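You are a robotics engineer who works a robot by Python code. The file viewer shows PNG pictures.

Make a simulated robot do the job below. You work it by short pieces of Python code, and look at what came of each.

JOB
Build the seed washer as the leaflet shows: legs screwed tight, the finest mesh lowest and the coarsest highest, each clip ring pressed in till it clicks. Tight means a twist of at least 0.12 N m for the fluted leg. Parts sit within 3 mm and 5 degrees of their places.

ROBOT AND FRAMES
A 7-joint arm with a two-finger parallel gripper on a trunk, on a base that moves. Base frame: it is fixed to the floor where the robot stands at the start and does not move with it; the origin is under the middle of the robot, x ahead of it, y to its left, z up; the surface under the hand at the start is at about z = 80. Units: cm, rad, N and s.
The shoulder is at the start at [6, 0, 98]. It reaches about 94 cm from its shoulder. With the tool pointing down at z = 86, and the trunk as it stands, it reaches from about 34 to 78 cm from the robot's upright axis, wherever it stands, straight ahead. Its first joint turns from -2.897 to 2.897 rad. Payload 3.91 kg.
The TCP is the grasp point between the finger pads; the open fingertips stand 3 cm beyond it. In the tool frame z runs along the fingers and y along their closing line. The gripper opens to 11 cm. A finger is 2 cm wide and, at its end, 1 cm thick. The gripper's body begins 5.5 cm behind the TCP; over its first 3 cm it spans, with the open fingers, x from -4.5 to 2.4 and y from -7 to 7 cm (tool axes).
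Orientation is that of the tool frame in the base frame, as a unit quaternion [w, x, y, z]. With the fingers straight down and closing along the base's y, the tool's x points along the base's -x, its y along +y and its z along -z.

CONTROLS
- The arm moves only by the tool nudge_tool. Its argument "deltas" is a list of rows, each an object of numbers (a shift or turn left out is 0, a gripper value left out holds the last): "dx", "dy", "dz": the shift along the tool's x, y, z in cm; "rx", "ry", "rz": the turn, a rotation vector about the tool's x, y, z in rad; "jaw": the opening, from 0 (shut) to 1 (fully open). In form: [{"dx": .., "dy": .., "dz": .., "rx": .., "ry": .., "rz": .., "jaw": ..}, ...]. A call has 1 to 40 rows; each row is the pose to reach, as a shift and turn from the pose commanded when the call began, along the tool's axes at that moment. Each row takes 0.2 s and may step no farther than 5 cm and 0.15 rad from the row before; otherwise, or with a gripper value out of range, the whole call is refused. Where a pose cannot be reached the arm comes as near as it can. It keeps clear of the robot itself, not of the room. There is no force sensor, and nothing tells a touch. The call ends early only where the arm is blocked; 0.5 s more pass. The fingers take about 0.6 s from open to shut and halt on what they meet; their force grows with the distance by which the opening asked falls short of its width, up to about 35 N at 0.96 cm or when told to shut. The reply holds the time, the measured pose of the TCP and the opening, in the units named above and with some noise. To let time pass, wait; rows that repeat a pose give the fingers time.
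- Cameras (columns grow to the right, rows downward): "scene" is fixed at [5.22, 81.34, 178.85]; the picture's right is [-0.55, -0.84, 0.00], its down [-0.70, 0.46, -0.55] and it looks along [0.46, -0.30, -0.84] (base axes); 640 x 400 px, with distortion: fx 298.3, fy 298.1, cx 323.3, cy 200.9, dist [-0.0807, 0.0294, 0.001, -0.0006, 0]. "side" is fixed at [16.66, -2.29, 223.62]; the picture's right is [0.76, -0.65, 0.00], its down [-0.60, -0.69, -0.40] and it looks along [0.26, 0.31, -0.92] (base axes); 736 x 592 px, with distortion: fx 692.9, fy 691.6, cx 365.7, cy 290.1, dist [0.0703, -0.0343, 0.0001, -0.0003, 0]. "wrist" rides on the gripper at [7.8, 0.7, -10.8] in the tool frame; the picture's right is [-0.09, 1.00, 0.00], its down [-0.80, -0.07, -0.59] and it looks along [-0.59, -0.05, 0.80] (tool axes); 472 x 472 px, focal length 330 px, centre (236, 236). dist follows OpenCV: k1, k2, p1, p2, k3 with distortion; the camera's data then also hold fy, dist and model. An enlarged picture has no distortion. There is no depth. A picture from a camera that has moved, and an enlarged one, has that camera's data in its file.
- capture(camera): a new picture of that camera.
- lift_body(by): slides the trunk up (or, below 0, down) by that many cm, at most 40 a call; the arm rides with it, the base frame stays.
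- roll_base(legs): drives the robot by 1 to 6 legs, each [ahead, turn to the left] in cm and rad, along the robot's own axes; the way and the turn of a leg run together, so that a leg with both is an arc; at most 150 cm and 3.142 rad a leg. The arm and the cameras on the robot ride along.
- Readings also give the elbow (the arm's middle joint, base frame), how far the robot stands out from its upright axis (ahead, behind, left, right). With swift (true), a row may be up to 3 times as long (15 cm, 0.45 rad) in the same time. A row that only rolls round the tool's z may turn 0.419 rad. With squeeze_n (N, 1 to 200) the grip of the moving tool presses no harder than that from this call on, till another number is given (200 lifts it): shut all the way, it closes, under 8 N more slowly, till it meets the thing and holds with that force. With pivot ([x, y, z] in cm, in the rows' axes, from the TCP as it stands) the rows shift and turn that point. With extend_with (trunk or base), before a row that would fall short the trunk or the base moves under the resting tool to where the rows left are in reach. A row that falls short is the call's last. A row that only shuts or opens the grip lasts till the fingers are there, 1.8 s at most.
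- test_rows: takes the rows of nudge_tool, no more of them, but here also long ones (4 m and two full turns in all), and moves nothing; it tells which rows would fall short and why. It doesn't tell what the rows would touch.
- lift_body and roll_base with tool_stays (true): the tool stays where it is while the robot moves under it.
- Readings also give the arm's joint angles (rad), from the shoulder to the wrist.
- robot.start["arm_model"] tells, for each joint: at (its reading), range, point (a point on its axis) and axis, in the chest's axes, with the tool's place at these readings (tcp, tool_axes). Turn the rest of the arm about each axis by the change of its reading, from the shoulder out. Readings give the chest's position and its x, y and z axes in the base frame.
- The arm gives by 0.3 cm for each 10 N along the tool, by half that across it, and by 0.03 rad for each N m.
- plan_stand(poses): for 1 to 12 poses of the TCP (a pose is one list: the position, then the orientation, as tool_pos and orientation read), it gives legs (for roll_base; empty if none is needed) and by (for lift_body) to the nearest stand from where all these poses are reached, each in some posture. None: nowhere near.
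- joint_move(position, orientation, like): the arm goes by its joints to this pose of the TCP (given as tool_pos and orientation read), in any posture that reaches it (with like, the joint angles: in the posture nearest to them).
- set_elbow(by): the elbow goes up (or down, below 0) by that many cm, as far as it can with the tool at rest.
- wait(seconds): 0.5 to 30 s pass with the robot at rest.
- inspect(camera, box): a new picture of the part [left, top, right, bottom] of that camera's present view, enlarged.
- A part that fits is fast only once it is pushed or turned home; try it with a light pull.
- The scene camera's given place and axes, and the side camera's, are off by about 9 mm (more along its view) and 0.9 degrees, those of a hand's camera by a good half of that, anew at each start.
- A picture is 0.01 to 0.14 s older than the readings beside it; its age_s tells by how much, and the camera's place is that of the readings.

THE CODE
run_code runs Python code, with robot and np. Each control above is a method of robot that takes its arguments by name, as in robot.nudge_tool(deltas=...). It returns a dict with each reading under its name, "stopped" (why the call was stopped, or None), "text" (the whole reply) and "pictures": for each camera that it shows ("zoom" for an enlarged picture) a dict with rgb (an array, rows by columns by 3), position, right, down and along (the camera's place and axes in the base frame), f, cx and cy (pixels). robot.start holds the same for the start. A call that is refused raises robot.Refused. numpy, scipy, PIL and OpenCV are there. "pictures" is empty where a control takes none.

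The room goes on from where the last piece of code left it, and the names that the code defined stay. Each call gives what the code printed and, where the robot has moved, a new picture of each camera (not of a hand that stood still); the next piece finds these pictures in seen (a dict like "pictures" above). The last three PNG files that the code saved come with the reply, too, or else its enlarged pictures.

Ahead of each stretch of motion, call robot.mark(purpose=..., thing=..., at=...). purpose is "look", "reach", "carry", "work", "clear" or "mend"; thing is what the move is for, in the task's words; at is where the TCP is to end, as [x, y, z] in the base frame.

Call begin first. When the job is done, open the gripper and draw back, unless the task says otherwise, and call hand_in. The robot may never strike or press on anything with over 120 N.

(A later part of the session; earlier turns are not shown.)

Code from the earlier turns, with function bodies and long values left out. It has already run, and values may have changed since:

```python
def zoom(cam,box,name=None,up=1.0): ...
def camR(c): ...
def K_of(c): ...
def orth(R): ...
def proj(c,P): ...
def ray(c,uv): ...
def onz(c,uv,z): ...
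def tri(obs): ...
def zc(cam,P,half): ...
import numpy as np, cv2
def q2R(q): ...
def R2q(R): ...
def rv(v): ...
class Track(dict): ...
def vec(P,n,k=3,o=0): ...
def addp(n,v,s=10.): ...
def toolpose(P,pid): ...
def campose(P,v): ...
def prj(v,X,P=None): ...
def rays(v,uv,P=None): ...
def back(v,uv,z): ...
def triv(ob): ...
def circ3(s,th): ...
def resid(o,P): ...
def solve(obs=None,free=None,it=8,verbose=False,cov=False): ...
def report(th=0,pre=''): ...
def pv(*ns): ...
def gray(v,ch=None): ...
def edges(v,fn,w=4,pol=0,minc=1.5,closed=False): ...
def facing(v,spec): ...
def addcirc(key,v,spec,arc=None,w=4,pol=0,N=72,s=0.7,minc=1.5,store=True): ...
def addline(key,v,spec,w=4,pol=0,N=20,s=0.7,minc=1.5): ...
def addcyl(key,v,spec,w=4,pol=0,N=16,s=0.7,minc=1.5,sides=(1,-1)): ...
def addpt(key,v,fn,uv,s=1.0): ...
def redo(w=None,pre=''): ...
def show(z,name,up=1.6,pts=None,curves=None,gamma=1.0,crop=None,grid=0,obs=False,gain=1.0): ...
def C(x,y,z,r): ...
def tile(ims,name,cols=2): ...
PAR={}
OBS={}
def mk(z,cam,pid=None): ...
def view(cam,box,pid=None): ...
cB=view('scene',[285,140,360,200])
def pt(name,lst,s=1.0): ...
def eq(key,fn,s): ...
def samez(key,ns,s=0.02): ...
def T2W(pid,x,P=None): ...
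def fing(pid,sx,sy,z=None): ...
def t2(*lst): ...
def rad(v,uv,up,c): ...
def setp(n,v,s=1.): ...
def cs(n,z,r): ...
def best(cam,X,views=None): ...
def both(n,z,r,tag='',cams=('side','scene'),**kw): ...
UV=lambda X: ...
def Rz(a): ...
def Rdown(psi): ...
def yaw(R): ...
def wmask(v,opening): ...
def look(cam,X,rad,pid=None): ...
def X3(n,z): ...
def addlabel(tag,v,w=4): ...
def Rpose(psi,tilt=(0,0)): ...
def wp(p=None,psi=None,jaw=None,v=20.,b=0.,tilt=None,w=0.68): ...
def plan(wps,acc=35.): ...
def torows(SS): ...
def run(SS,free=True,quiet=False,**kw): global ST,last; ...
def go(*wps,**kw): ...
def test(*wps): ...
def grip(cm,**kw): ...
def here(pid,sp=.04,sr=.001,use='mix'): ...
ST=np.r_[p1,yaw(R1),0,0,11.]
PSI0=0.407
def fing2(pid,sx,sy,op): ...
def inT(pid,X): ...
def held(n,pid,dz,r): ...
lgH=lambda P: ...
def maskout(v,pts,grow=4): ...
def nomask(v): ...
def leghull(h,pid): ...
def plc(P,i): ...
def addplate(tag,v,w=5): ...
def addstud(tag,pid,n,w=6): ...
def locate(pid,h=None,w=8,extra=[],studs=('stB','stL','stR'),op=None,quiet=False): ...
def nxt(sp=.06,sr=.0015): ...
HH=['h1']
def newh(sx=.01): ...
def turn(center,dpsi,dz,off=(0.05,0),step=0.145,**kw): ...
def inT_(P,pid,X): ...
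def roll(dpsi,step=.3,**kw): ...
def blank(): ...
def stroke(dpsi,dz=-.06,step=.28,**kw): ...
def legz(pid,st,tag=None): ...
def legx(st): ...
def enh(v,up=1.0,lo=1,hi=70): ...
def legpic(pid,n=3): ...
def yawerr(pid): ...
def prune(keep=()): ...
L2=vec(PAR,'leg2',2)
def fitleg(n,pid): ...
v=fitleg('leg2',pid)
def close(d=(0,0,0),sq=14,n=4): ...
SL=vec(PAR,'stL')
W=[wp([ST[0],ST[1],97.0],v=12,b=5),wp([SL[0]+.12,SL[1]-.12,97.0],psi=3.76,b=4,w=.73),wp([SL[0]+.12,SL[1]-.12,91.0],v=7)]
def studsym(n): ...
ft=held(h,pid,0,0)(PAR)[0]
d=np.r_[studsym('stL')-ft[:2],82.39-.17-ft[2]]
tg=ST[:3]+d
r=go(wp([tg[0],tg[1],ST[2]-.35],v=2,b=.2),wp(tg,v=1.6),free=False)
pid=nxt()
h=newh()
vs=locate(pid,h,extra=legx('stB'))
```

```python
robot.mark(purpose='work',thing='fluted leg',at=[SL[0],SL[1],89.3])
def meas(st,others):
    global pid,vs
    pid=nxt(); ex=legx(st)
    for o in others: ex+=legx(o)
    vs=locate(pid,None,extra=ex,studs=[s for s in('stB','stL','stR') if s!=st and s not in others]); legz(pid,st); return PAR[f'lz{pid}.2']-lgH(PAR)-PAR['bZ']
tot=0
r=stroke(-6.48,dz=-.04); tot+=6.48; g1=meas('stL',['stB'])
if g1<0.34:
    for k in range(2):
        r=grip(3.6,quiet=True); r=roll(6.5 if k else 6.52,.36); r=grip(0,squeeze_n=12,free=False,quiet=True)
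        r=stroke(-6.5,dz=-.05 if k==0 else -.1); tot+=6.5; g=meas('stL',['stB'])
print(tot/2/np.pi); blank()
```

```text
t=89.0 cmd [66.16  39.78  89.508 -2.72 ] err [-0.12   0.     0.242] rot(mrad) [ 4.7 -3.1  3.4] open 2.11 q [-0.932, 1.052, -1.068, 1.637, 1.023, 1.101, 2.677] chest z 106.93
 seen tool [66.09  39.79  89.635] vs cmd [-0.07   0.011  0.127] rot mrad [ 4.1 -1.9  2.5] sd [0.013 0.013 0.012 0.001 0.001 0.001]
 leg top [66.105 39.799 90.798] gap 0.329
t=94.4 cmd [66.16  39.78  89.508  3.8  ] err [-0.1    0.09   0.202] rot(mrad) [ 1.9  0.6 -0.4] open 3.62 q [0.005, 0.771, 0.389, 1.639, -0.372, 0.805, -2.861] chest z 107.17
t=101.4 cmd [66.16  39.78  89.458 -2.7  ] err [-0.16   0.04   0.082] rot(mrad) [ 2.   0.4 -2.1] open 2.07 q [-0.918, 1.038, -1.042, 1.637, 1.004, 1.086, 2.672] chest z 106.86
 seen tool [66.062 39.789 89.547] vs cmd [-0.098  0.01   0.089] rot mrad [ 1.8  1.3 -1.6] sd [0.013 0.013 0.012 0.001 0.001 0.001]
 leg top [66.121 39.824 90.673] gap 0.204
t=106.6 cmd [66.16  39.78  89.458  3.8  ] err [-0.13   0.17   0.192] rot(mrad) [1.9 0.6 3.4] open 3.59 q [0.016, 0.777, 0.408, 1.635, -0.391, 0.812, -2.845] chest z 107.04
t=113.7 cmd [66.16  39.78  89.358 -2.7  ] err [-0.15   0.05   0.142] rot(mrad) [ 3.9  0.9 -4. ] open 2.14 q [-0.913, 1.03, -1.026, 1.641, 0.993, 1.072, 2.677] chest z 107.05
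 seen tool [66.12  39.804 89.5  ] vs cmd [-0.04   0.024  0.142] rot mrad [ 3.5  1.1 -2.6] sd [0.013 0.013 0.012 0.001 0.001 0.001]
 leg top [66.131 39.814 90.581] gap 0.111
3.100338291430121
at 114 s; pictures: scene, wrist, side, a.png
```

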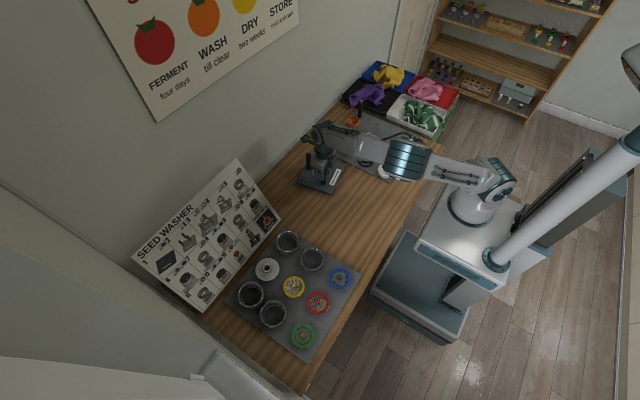

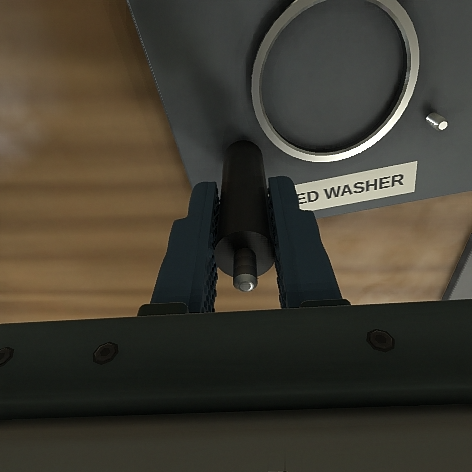

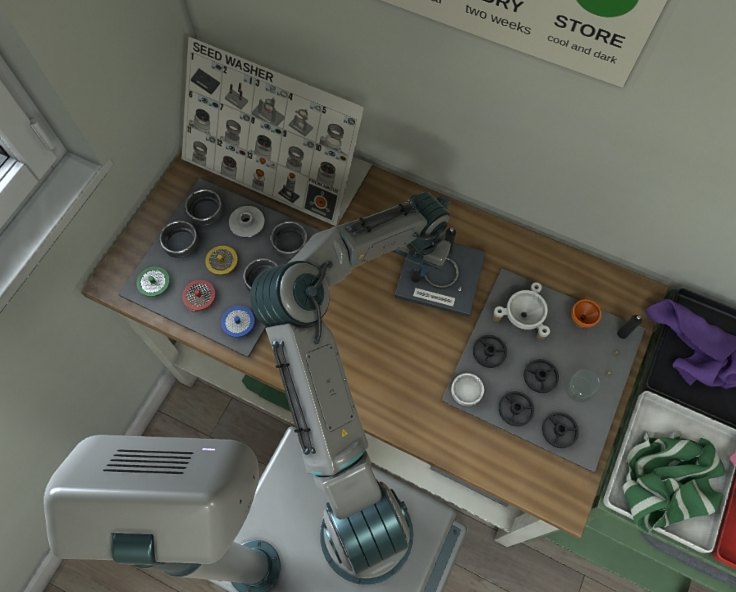

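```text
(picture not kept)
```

```python
r=grip(3.6,quiet=True); r=roll(6.55,.36); r=grip(0,squeeze_n=12,free=False,quiet=True)
pid=nxt(); A=legpic(pid)
def laststroke(dpsi,dz):
    a=np.r_[.09,.19,np.full(60,.28)]; tail=np.array([.22,.16,.12,.1,.08,.05]); n=int(round((abs(dpsi)-tail.sum()-.28)/.28))+2
    f=np.r_[a[:n],tail]; f=np.cumsum(f)/f.sum(); SS=np.tile(ST,(len(f),1)); SS[:,3]+=dpsi*f; SS[:,2]+=dz
    return run(SS,free=False)
r=laststroke(-6.1,-.08); g=meas('stL',['stB']); y0=yawerr(pid); B=legpic(pid); print(y0)
tile([enh(A,lo=10,hi=60),enh(B,lo=10,hi=60)],'a.png',2)
```

```text
t=118.9 cmd [66.16  39.78  89.358  3.85 ] err [ 0.03  -0.02   0.012] rot(mrad) [-1.9 -0.7  2.8] open 3.66 q [0.045, 0.791, 0.454, 1.635, -0.442, 0.822, -2.859] chest z 107.0
t=126.1 cmd [66.16  39.78  89.278 -2.25 ] err [-0.08   0.08   0.152] rot(mrad) [0.  0.  8.9] open 2.1 q [-0.871, 0.981, -0.941, 1.639, 0.911, 1.016, 2.264] chest z 107.01
 seen tool [66.091 39.794 89.361] vs cmd [-0.069  0.014  0.083] rot mrad [-0.8  0.5  7.6] sd [0.012 0.012 0.014 0.001 0.001 0.001]
 leg top [66.121 39.835 90.477] gap 0.008
6.825484765785198
at 126 s; pictures: scene, wrist, side, a.png
```

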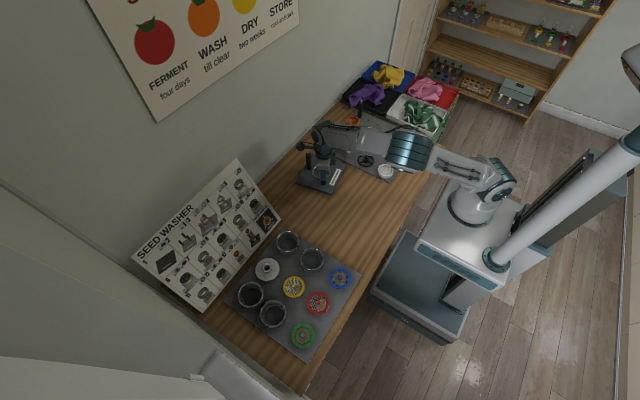

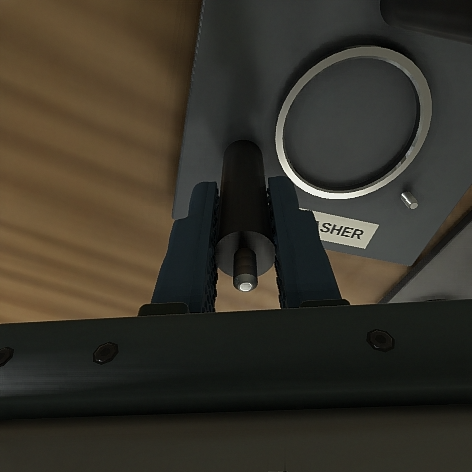

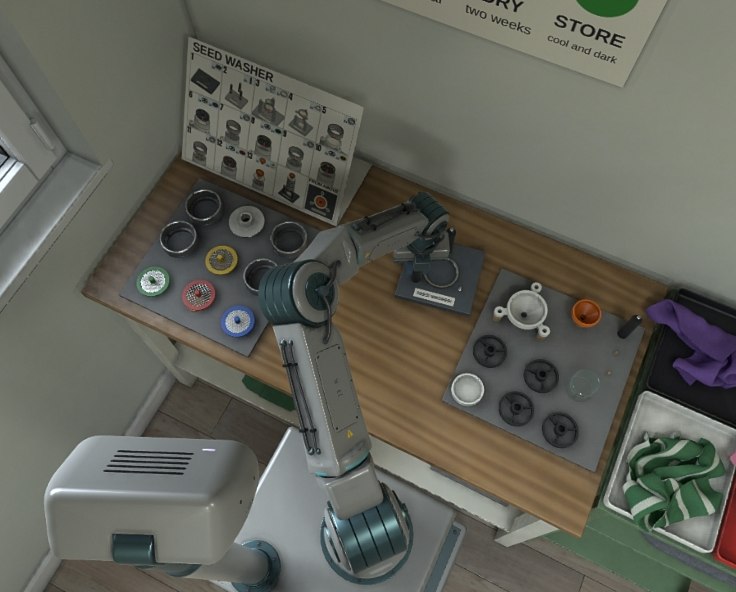

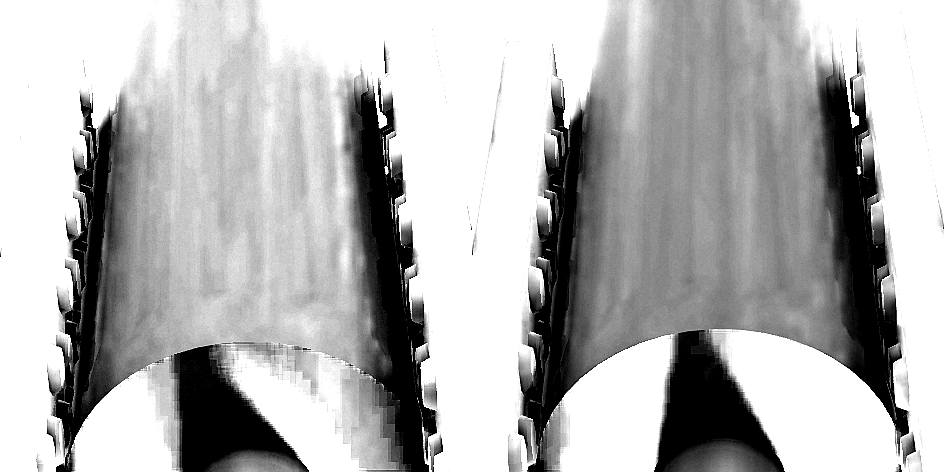

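```python
robot.mark(purpose='clear',thing='fluted leg',at=[ST[0],ST[1],98])
r=grip(4.0); g=meas('stL',['stB']); y1=yawerr(pid); T2=(y0-y1)/30; print('yaw',y0,y1,'torque',T2)
if T2>0.2:
    prune(); L1=vec(PAR,'leg1',2); print(L1)
    robot.mark(purpose='reach',thing='fluted leg',at=[*L1,88.0])
    W=[wp([ST[0],ST[1],98.5],v=14,b=2.5),wp([L1[0]+.13,L1[1]-.1,97.5],psi=PSI0,b=3.5,w=.73),wp([L1[0]+.13,L1[1]-.1,88.0],v=9)]
    if 'every row' in test(*W):
        r=go(*W); pid=nxt(); v=fitleg('leg1',pid); show(v,'a.png',1.0,obs=True,gamma=.6)
```

```text
t=126.6 cmd [66.16  39.78  89.278 -2.25 ] err [-0.08   0.1    0.142] rot(mrad) [ 0.   0.  -2.8] open 4.01 q [-0.873, 0.983, -0.942, 1.639, 0.913, 1.018, 2.272] chest z 107.01
 seen tool [66.087 39.821 89.351] vs cmd [-0.073  0.041  0.073] rot mrad [-0.6  0.8 -2.8] sd [0.012 0.011 0.013 0.001 0.001 0.001]
 leg top [66.121 39.83  90.477] gap 0.008
yaw 6.825484765785198 -2.8698582379809925 torque 0.32317810012553966
[91.251  1.519]
27 rows: every row is in reach
t=132.4 cmd [91.381  1.419 88.     0.407] err [0.029 0.091 0.2  ] rot(mrad) [ 3.5  2.8 -2.4] open 4.01 q [0.302, 1.145, -0.384, 0.897, 0.387, 1.161, -0.639] chest z 107.02
p28_pinb cur 25 1.22
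tool [91.325  1.563 88.144] vs cmd [-0.055  0.144  0.144] leg in tool [ 0.087 -0.017  1.144] world d [-0.075 -0.044 -1.144]
at 132 s; pictures: scene, wrist, side, a.png
```

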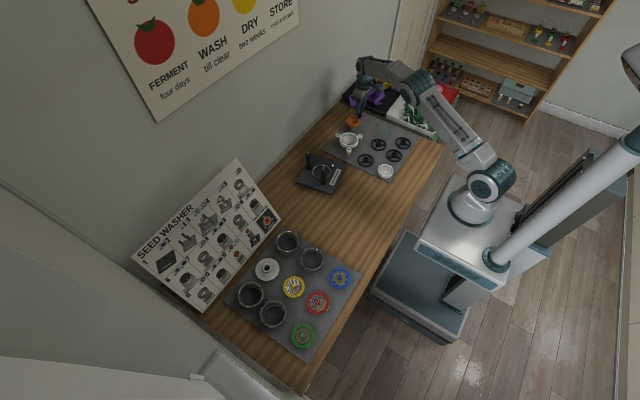

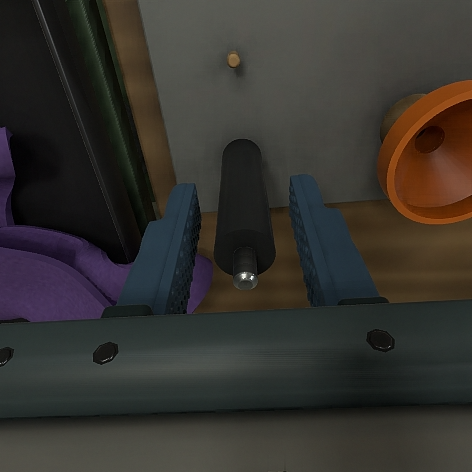

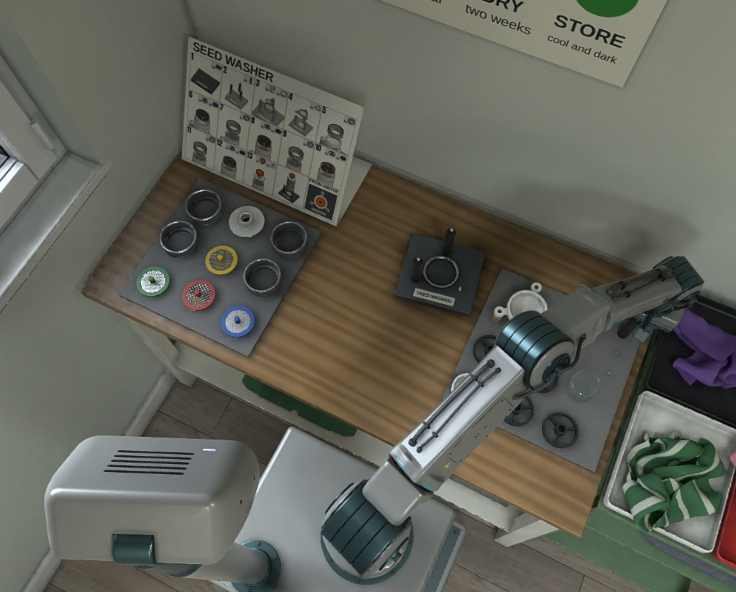

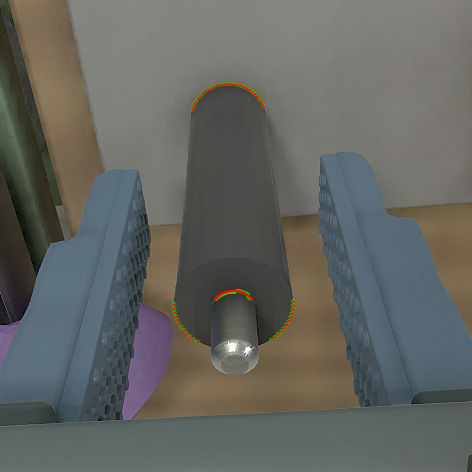

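```python
r=close((-0.06,-.04,0))
SR=np.r_[studsym('stR'),PAR['stR.2']]; print(SR)
W=[wp([ST[0],ST[1],97.0],v=12,b=5),wp([SR[0]+.08,SR[1]-.03,97.0],psi=3.62,b=4,w=.73),wp([SR[0]+.08,SR[1]-.03,91.0],v=7)]
if 'every row' in test(*W) and 1.9<r['opening']<2.3:
    robot.mark(purpose='carry',thing='fluted leg',at=[SR[0],SR[1],89.6])
    r=go(*W)
    pid=nxt(); h=newh(.04); vs=locate(pid,h,extra=legx('stB')+legx('stL'),studs=[])
    tile([show(x,None,.8,obs=True,gamma=.6) for x in vs],'a.png',3)
```

```text
t=133.9 cmd [91.321  1.379 88.     0.407] err [-0.041  0.161  0.1  ] rot(mrad) [ 3.5  2.8 -2.4] open 2.15 q [0.302, 1.143, -0.384, 0.904, 0.387, 1.155, -0.642] chest z 107.02
[71.612 31.424 83.152]
29 rows: every row is in reach
t=140.2 cmd [71.692 31.394 91.     3.62 ] err [-0.162 -0.034  0.16 ] rot(mrad) [-1.9 -0.5 -2. ] open 2.13 q [0.216, 0.757, 0.436, 1.63, -0.401, 0.845, -2.836] chest z 107.06
 seen tool [71.556 31.388 91.123] vs cmd [-0.137 -0.006  0.123] rot mrad [-2.5  0.  -1.9] sd [0.015 0.014 0.018 0.001 0.001 0.001]
 in hand [-0.017 -0.014  7.346  0.001  0.003] foot [71.534 31.374 83.778]
at 140 s; pictures: scene, wrist, side, a.png
```

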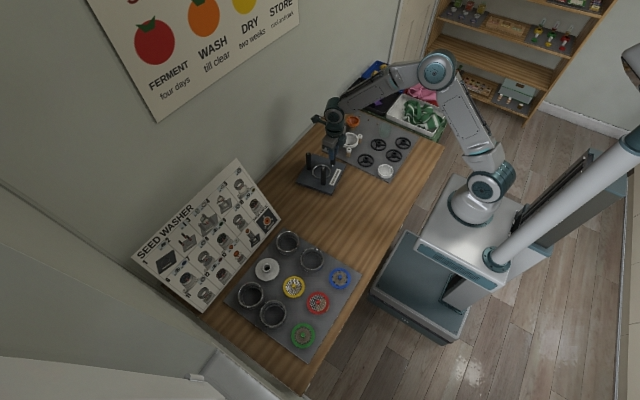

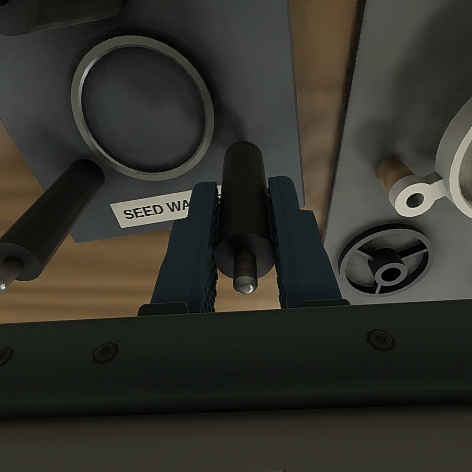

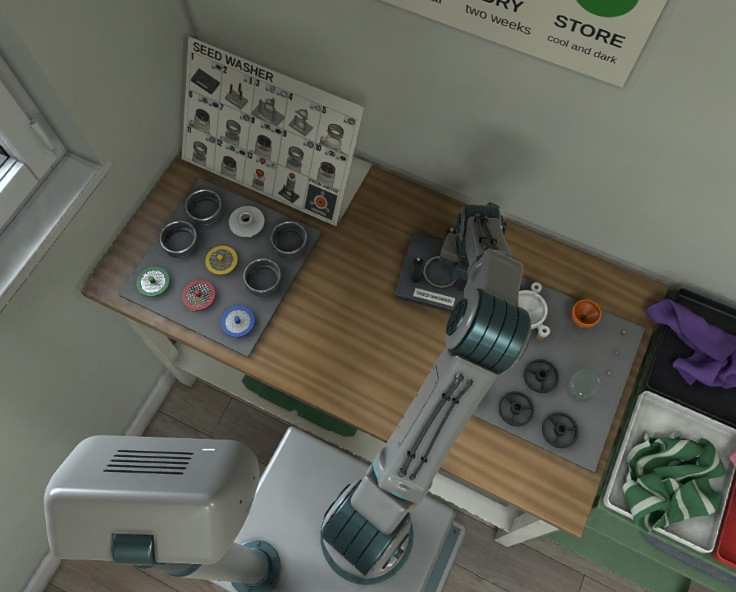

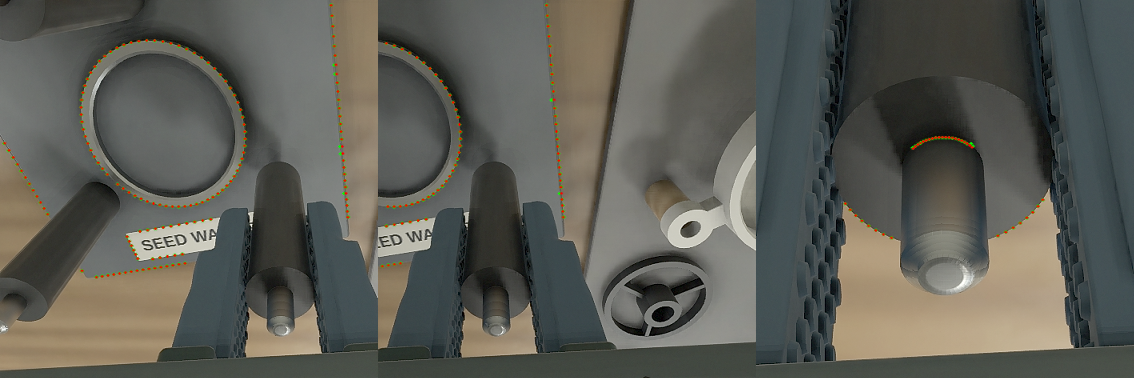

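```python
KEEP=[pid]
Wc1=look('wrist',X3('c1',81.7),4.5,pid); Wear=look('wrist',X3('ear2',84),3,pid)
ft=held(h,pid,0,0)(PAR)[0]; d=np.r_[studsym('stR')-ft[:2],82.39-.17-ft[2]]; print(d)
tg=ST[:3]+d
r=go(wp([tg[0],tg[1],ST[2]-.35],v=2,b=.2),wp(tg,v=1.6),free=False)
HH[0]=h; pid=nxt(); h=newh(); vs=locate(pid,h,extra=legx('stB')+legx('stL'),studs=[])
ft=held(h,pid,0,0)(PAR)[0]
if abs(ft[2]-82.39)<.08:
    robot.mark(purpose='work',thing='fluted leg',at=[SR[0],SR[1],89.3])
    tot=0
    r=stroke(-6.48,dz=-.04); tot+=6.48; g1=meas('stR',['stB','stL'])
    if g1<0.36:
        for k in range(2):
            r=grip(3.6,quiet=True); r=roll(6.5 if k else 6.52,.36); r=grip(0,squeeze_n=12,free=False,quiet=True)
            r=stroke(-6.5,dz=-.05 if k==0 else -.1); tot+=6.5; g=meas('stR',['stB','stL'])
    print(tot/2/np.pi)
tile([show(Wc1,None,1.3,gamma=.6,grid=50),show(Wear,None,1.3,gamma=.8,grid=50)],'a.png')
```

```text
[ 0.078  0.05  -1.558]
t=141.4 cmd [71.771 31.444 89.442  3.62 ] err [-0.111 -0.054  0.268] rot(mrad) [-1.9 -0.5 -4. ] open 2.13 q [0.208, 0.784, 0.428, 1.63, -0.414, 0.82, -2.827] chest z 107.07
 seen tool [71.618 31.441 89.743] vs cmd [-0.152 -0.003  0.301] rot mrad [-2.1  0.9 -2.6] sd [0.013 0.013 0.017 0.001 0.001 0.001]
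 in hand [-0.02  -0.01   7.352  0.001  0.003] foot [71.589 31.425 82.391]
t=147.0 cmd [71.771 31.444 89.402 -2.86 ] err [-0.211 -0.054  0.208] rot(mrad) [-0.3  2.  -2.6] open 2.11 q [-0.73, 1.033, -1.03, 1.63, 0.988, 1.08, 2.662] chest z 107.04
 seen tool [71.622 31.435 89.63 ] vs cmd [-0.149 -0.009  0.228] rot mrad [-0.5  2.4 -2.1] sd [0.013 0.012 0.018 0.001 0.001 0.001]
 leg top [71.598 31.433 90.769] gap 0.3
t=152.2 cmd [71.771 31.444 89.402  3.66 ] err [-0.091  0.036  0.108] rot(mrad) [-3.9 -1.   3.6] open 3.61 q [0.222, 0.791, 0.447, 1.632, -0.44, 0.82, -2.85] chest z 107.0
t=159.2 cmd [71.771 31.444 89.352 -2.84 ] err [-0.071 -0.124  0.068] rot(mrad) [ 4.   0.6 -8.5] open 2.1 q [-0.716, 1.016, -0.998, 1.634, 0.969, 1.054, 2.655] chest z 107.05
 seen tool [71.7   31.443 89.37 ] vs cmd [-0.071 -0.001  0.017] rot mrad [ 3.5  0.6 -8.2] sd [0.013 0.012 0.018 0.001 0.001 0.001]
 leg top [71.611 31.421 90.668] gap 0.199
t=164.4 cmd [71.771 31.444 89.352  3.66 ] err [ 0.089 -0.044  0.208] rot(mrad) [ 2.4 -1.4  1.6] open 3.61 q [0.237, 0.794, 0.466, 1.63, -0.447, 0.824, -2.85] chest z 106.94
t=171.4 cmd [71.771 31.444 89.252 -2.84 ] err [-0.121 -0.054  0.168] rot(mrad) [ 2.3 -1.7  1.4] open 2.13 q [-0.723, 1.033, -1.018, 1.63, 0.988, 1.07, 2.637] chest z 107.07
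 seen tool [71.713 31.466 89.356] vs cmd [-0.057  0.022  0.104] rot mrad [ 1.8 -1.1  0.1] sd [0.013 0.012 0.018 0.001 0.001 0.001]
 leg top [71.606 31.439 90.575] gap 0.106
3.100338291430121
at 171 s; pictures: scene, wrist, side, a.png
```

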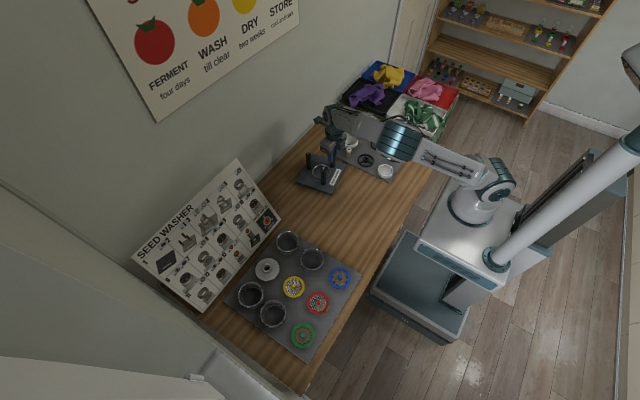

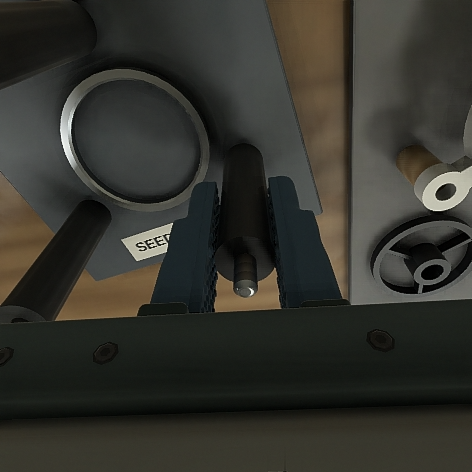

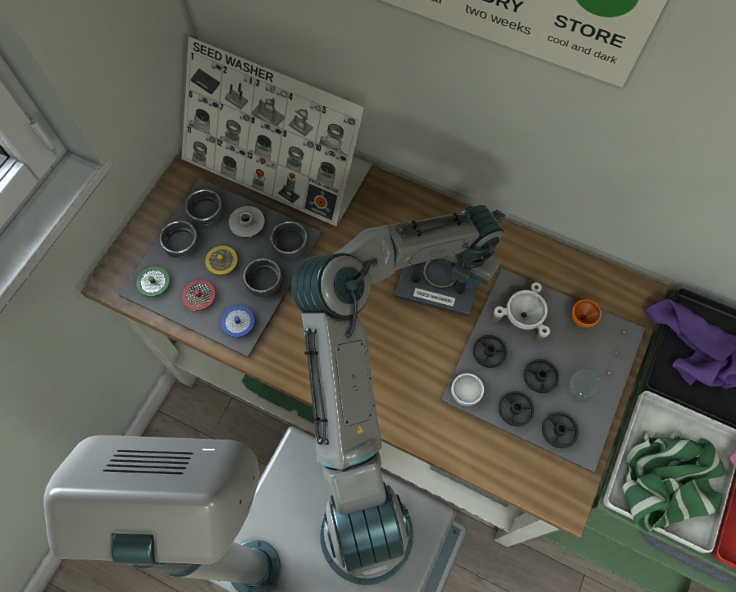

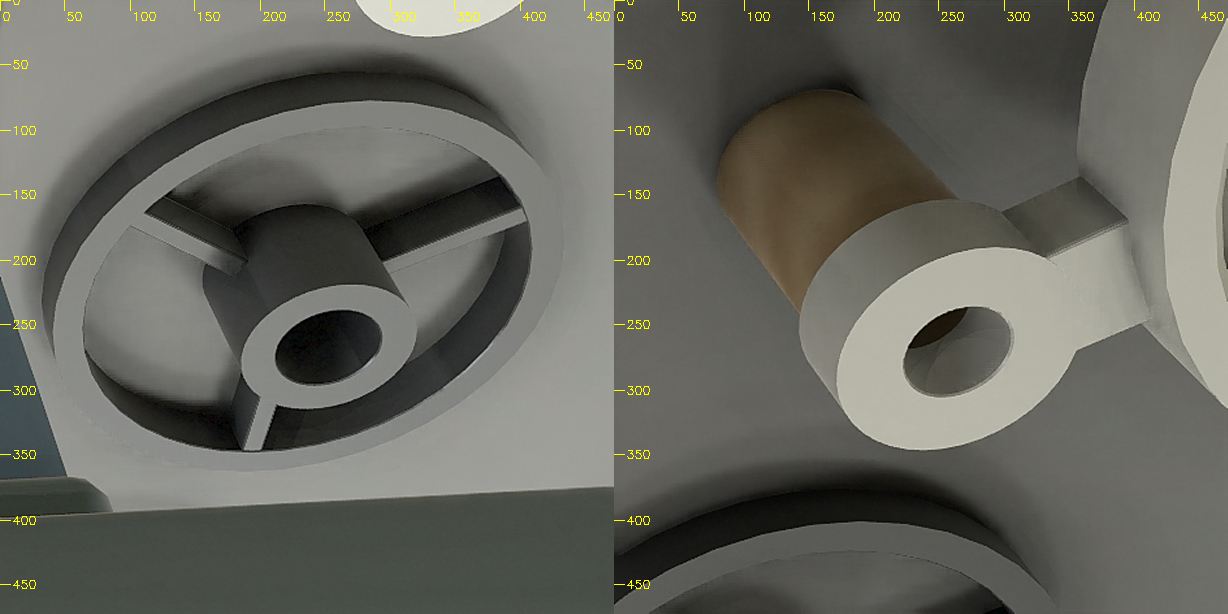

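```python
r=grip(3.6,quiet=True); r=roll(6.5,.36); r=grip(0,squeeze_n=12,free=False,quiet=True)
r=laststroke(-6.1,-.08); g=meas('stR',['stB','stL']); y0=yawerr(pid); print(y0)
if y0>3.5 and g<.05:
    robot.mark(purpose='clear',thing='fluted leg',at=[ST[0],ST[1],98])
    r=grip(4.0); g=meas('stR',['stB','stL']); y1=yawerr(pid); T3=(y0-y1)/30; print('yaw',y0,y1,'torque',T3)
blank()
```

```text
t=176.5 cmd [71.771 31.444 89.252  3.66 ] err [-0.161 -0.094  0.168] rot(mrad) [ 0.5 -1.9  5.5] open 3.62 q [0.232, 0.794, 0.461, 1.632, -0.452, 0.82, -2.847] chest z 106.87
t=184.0 cmd [71.771 31.444 89.172 -2.44 ] err [-0.101 -0.034  0.258] rot(mrad) [ 0.7 -1.9  2.6] open 2.14 q [-0.675, 0.972, -0.918, 1.63, 0.89, 1.007, 2.29] chest z 107.02
 seen tool [71.686 31.491 89.378] vs cmd [-0.084  0.047  0.206] rot mrad [ 0.9 -1.7  2.2] sd [0.013 0.012 0.015 0.001 0.001 0.001]
 leg top [71.608 31.426 90.498] gap 0.029
1.5915571978931982
at 184 s; pictures: scene, wrist, side, a.png
```

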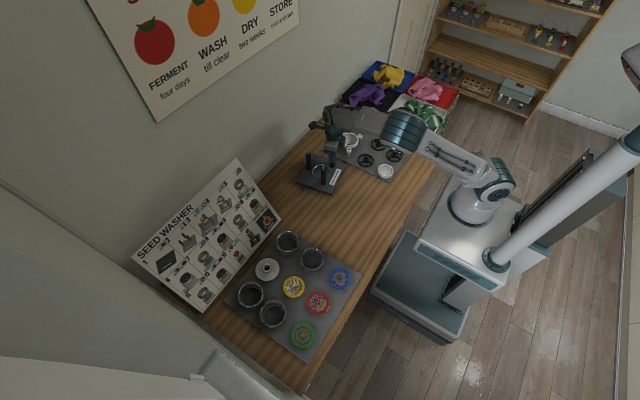

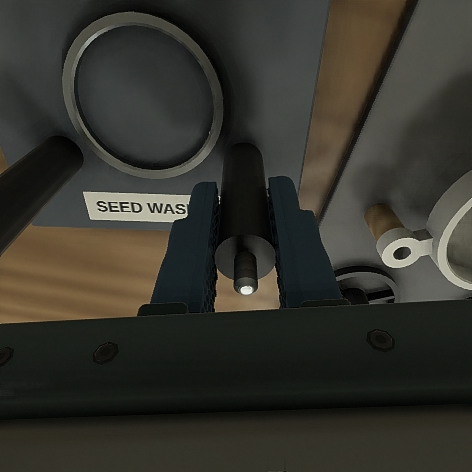

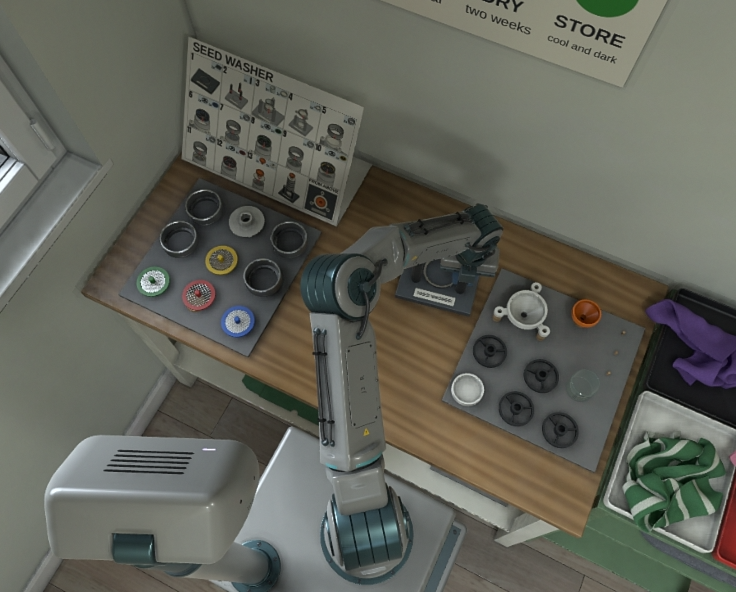

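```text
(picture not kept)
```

```python
A=legpic(pid)
SS=np.tile(ST,(5,1)); SS[:,3]-=[.08,.2,.31,.4,.45]
r=run(SS,free=False); g=meas('stR',['stB','stL']); y0=yawerr(pid); print(y0); B=legpic(pid)
tile([enh(A,lo=10,hi=60),enh(B,lo=10,hi=60)],'a.png',2)
```

```text
t=186.2 cmd [71.771 31.444 89.172 -2.89 ] err [-0.111 -0.064  0.298] rot(mrad) [ 0.5 -4.   5.1] open 2.12 q [-0.719, 1.018, -1.004, 1.63, 0.965, 1.058, 2.698] chest z 106.87
 seen tool [71.692 31.453 89.401] vs cmd [-0.079  0.009  0.229] rot mrad [-0.1 -3.6  2.3] sd [0.013 0.012 0.019 0.001 0.001 0.001]
 leg top [71.613 31.435 90.468] gap -0.001
-2.174864635125473
at 186 s; pictures: scene, wrist, side, a.png
```

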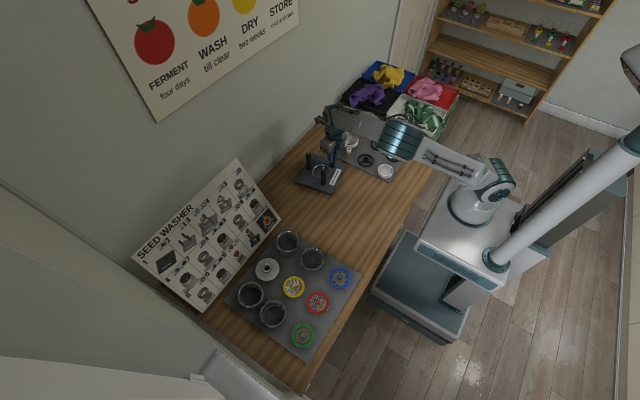

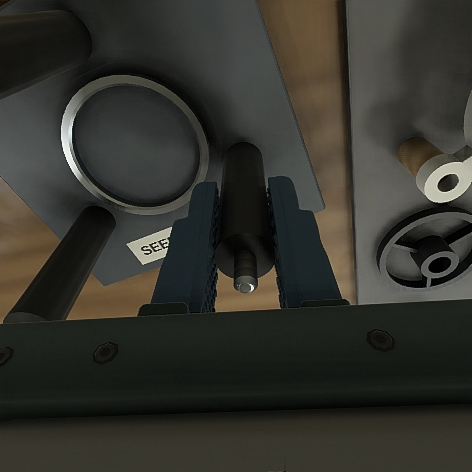

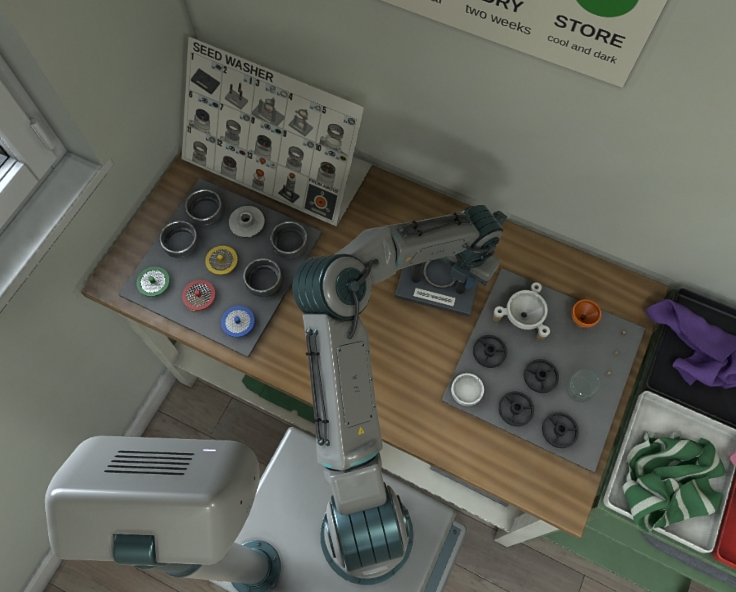

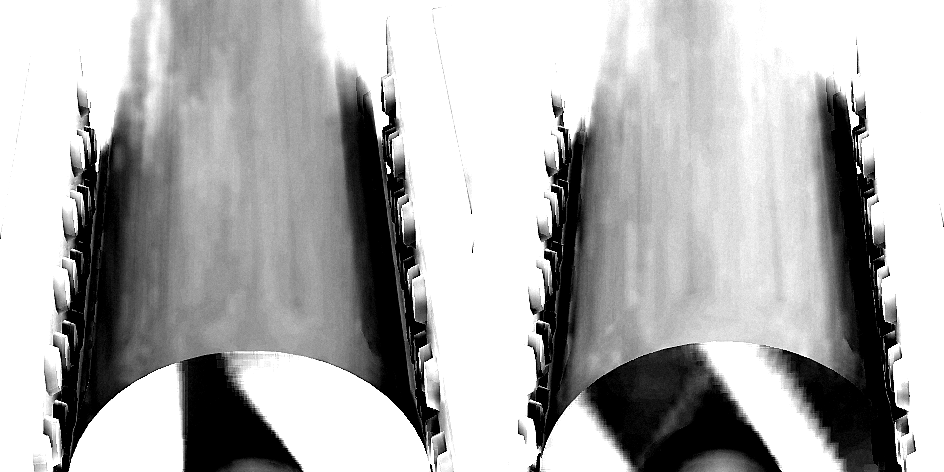

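```python
pA=pid; vsA=vs; fullA=view('wrist',[0,0,472,472],pid)
cN=view('scene',[285,140,360,200])
print('scene diff'); 
robot.mark(purpose='clear',thing='fluted leg',at=[ST[0],ST[1],98])
r=grip(4.0); g=meas('stR',['stB','stL']); y1=yawerr(pid); T3=(y0-y1)/30; print('yaw',y0,y1,'torque',T3)
cv=[np.array([plc(PAR,i)*t+(1-t)*plc(PAR,i+1) for i in range(4) for t in np.linspace(0,1,25)]),C(*X3('ring','riZ'),PAR['riR']),np.array([vec(PAR,f'lab{i}') for i in range(1,5)])]
tile([show(vsA[0],None,1.2,obs=True,gamma=.6),show(vs[0],None,1.2,obs=True,gamma=.6),show(cN,None,.9,curves=cv,gamma=.7)],'a.png',3)
```

```text
scene diff
t=186.8 cmd [71.771 31.444 89.172 -2.89 ] err [-0.311  0.096  0.038] rot(mrad) [ 0.5 -4.   5.1] open 3.98 q [-0.721, 1.019, -1.002, 1.634, 0.967, 1.056, 2.698] chest z 106.86
 seen tool [71.565 31.563 89.256] vs cmd [-0.205  0.119  0.083] rot mrad [ 0.1 -3.8  2.9] sd [0.013 0.011 0.019 0.001 0.001 0.001]
 leg top [71.614 31.429 90.453] gap -0.016
yaw -2.174864635125473 -3.045749323570982 torque 0.029029489614850294
at 187 s; pictures: scene, wrist, side, a.png
```

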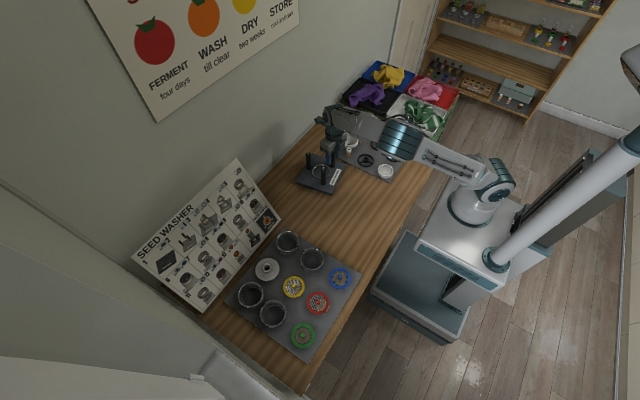

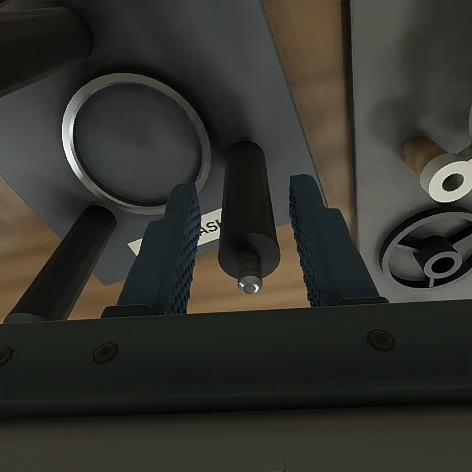

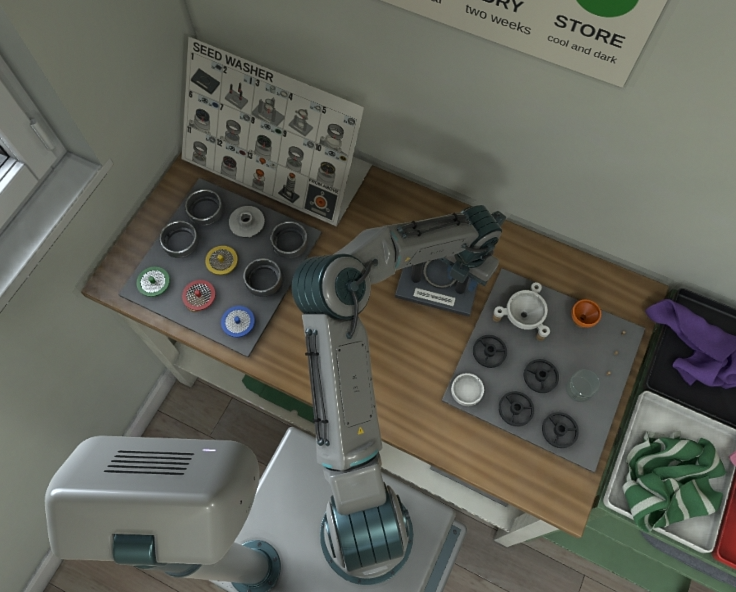

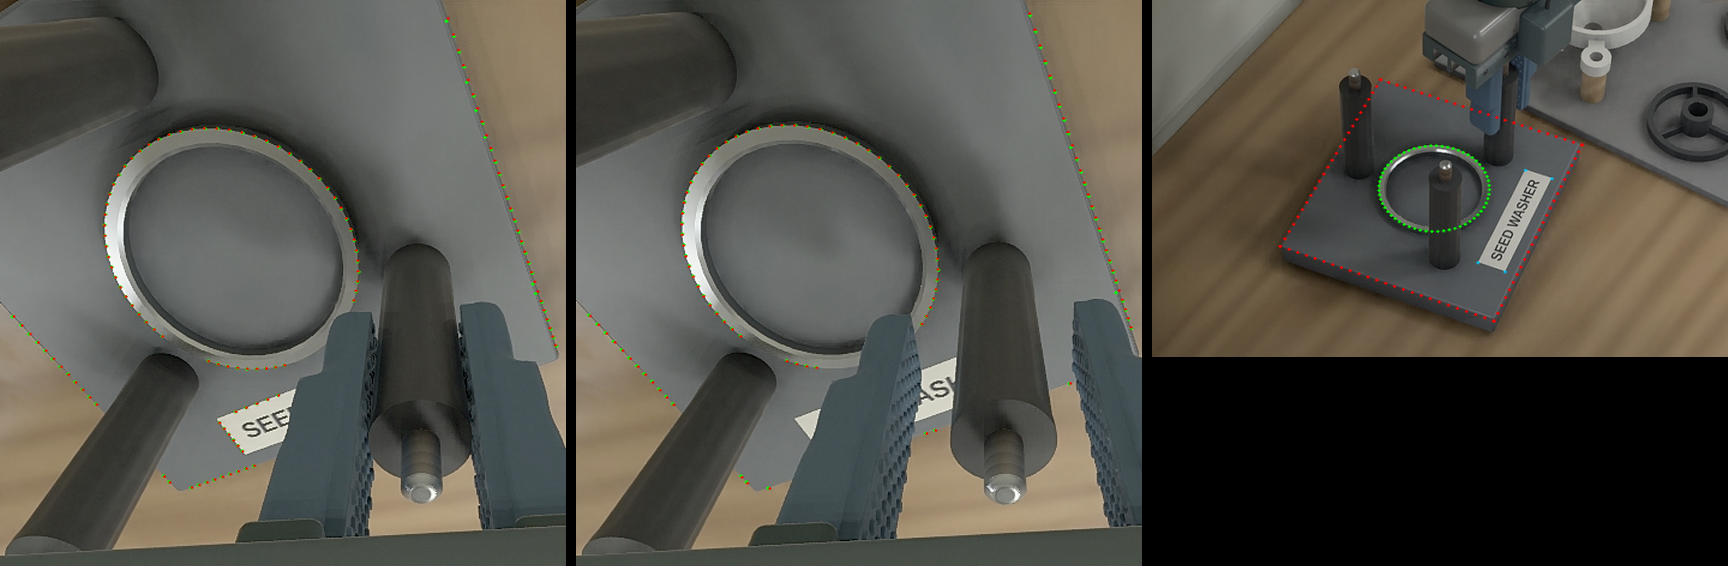

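```python
def shift(a,b,box,mask=None):
    x0,y0,x1,y1=box; f=lambda v:cv2.GaussianBlur(v['rgb'].astype(np.float32).mean(2),(0,0),1)
    A,B=f(a),f(b); W=np.eye(2,3,dtype=np.float32); W[:,2]=[x0,y0]
    cc,W=cv2.findTransformECC(A[y0:y1,x0:x1],B,W,cv2.MOTION_TRANSLATION,(3,100,1e-6),None,1); return (W[:,2]-[x0,y0]).round(2),round(cc,3)
for nm,b in dict(labS=(355,265,405,310),labR=(405,182,450,225),cornerFL=(355,335,400,385),cornerBL=(130,255,180,305),clip=(545,120,600,180)).items(): print(nm,shift(cB,cN,b))
robot.mark(purpose='mend',thing='fluted leg',at=[SR[0],SR[1],89.3])
r=roll(1.0+2.89,.36); g=meas('stR',['stB','stL']); print(yawerr(pid)); blank()
```

```text
labS (array([ 0.16, -0.7 ]), 0.998)
labR (array([-0.08, -0.73]), 0.998)
cornerFL (array([ 0.07, -0.56]), 0.995)
cornerBL (array([ 0.6 , -0.21]), 0.907)
clip (array([-0.05,  0.01]), 0.999)
t=189.9 cmd [71.771 31.444 89.172  1.   ] err [-0.081 -0.004  0.088] rot(mrad) [-3.5 -1.9  3.3] open 3.98 q [-0.202, 0.75, -0.166, 1.632, 0.157, 0.77, -0.639] chest z 107.05
 seen tool [71.593 31.477 89.267] vs cmd [-0.177  0.033  0.095] rot mrad [-4.4 -1.7  1.9] sd [0.011 0.011 0.018 0.001 0.001 0.001]
 leg top [71.624 31.43  90.503] gap 0.033
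0.39052639827900537
at 190 s; pictures: scene, wrist, side, a.png
```

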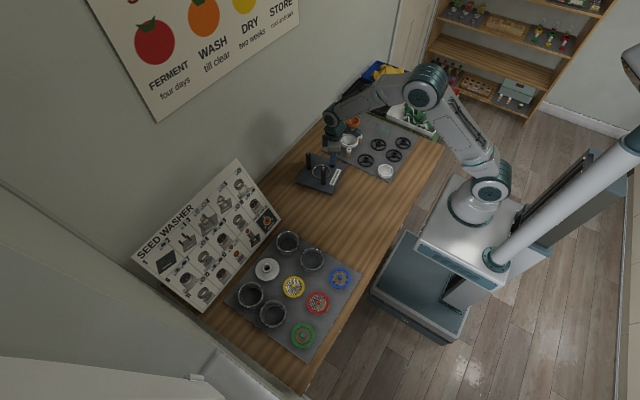

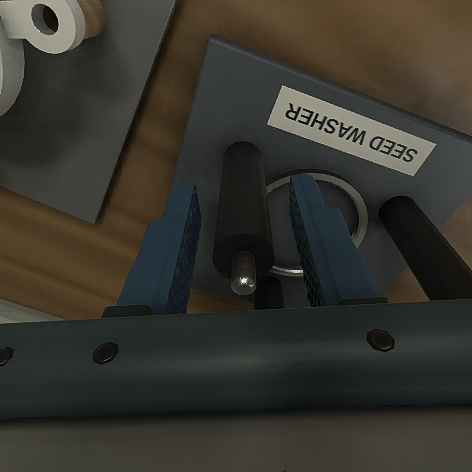

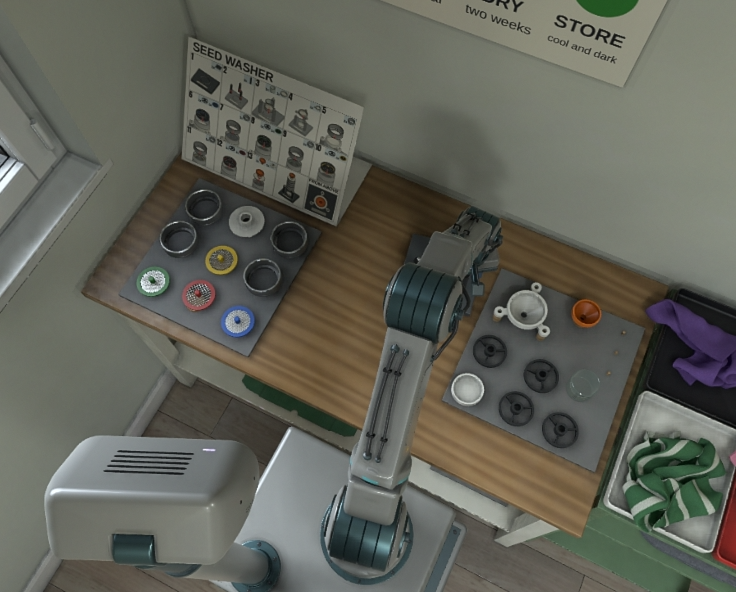

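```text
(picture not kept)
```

```python
robot.mark(purpose='work',thing='fluted leg',at=[SR[0],SR[1],89.3])
r=close((.02,-.04,0),sq=15); g=meas('stR',['stB','stL']); yA=yawerr(pid); A=legpic(pid)
SS=np.tile(ST,(4,1)); SS[:,3]-=[.06,.15,.24,.3]
r=run(SS,free=False); g=meas('stR',['stB','stL']); y0=yawerr(pid); print(yA,y0); B=legpic(pid)
tile([enh(A,lo=10,hi=60),enh(B,lo=10,hi=60)],'a.png',2)
```

```text
t=191.3 cmd [71.791 31.404 89.172  1.   ] err [-0.061  0.036  0.058] rot(mrad) [-3.5 -1.9  1.6] open 2.1 q [-0.202, 0.752, -0.166, 1.63, 0.159, 0.771, -0.637] chest z 107.05
 seen tool [71.636 31.469 89.254] vs cmd [-0.154  0.065  0.082] rot mrad [-4.5 -1.4 -1.1] sd [0.012 0.011 0.019 0.001 0.001 0.001]
 leg top [71.616 31.431 90.509] gap 0.04
t=193.0 cmd [71.791 31.404 89.172  0.7  ] err [-0.051  0.026  0.058] rot(mrad) [0.  0.  2.3] open 2.07 q [-0.248, 0.759, -0.234, 1.628, 0.227, 0.782, -0.393] chest z 107.05
 seen tool [71.636 31.45  89.236] vs cmd [-0.154  0.046  0.064] rot mrad [-1.6  1.2  0.5] sd [0.012 0.011 0.017 0.001 0.001 0.001]
 leg top [71.607 31.423 90.488] gap 0.019
-3.1802226988342843 -1.0356917728037531
at 193 s; pictures: scene, wrist, side, a.png
```

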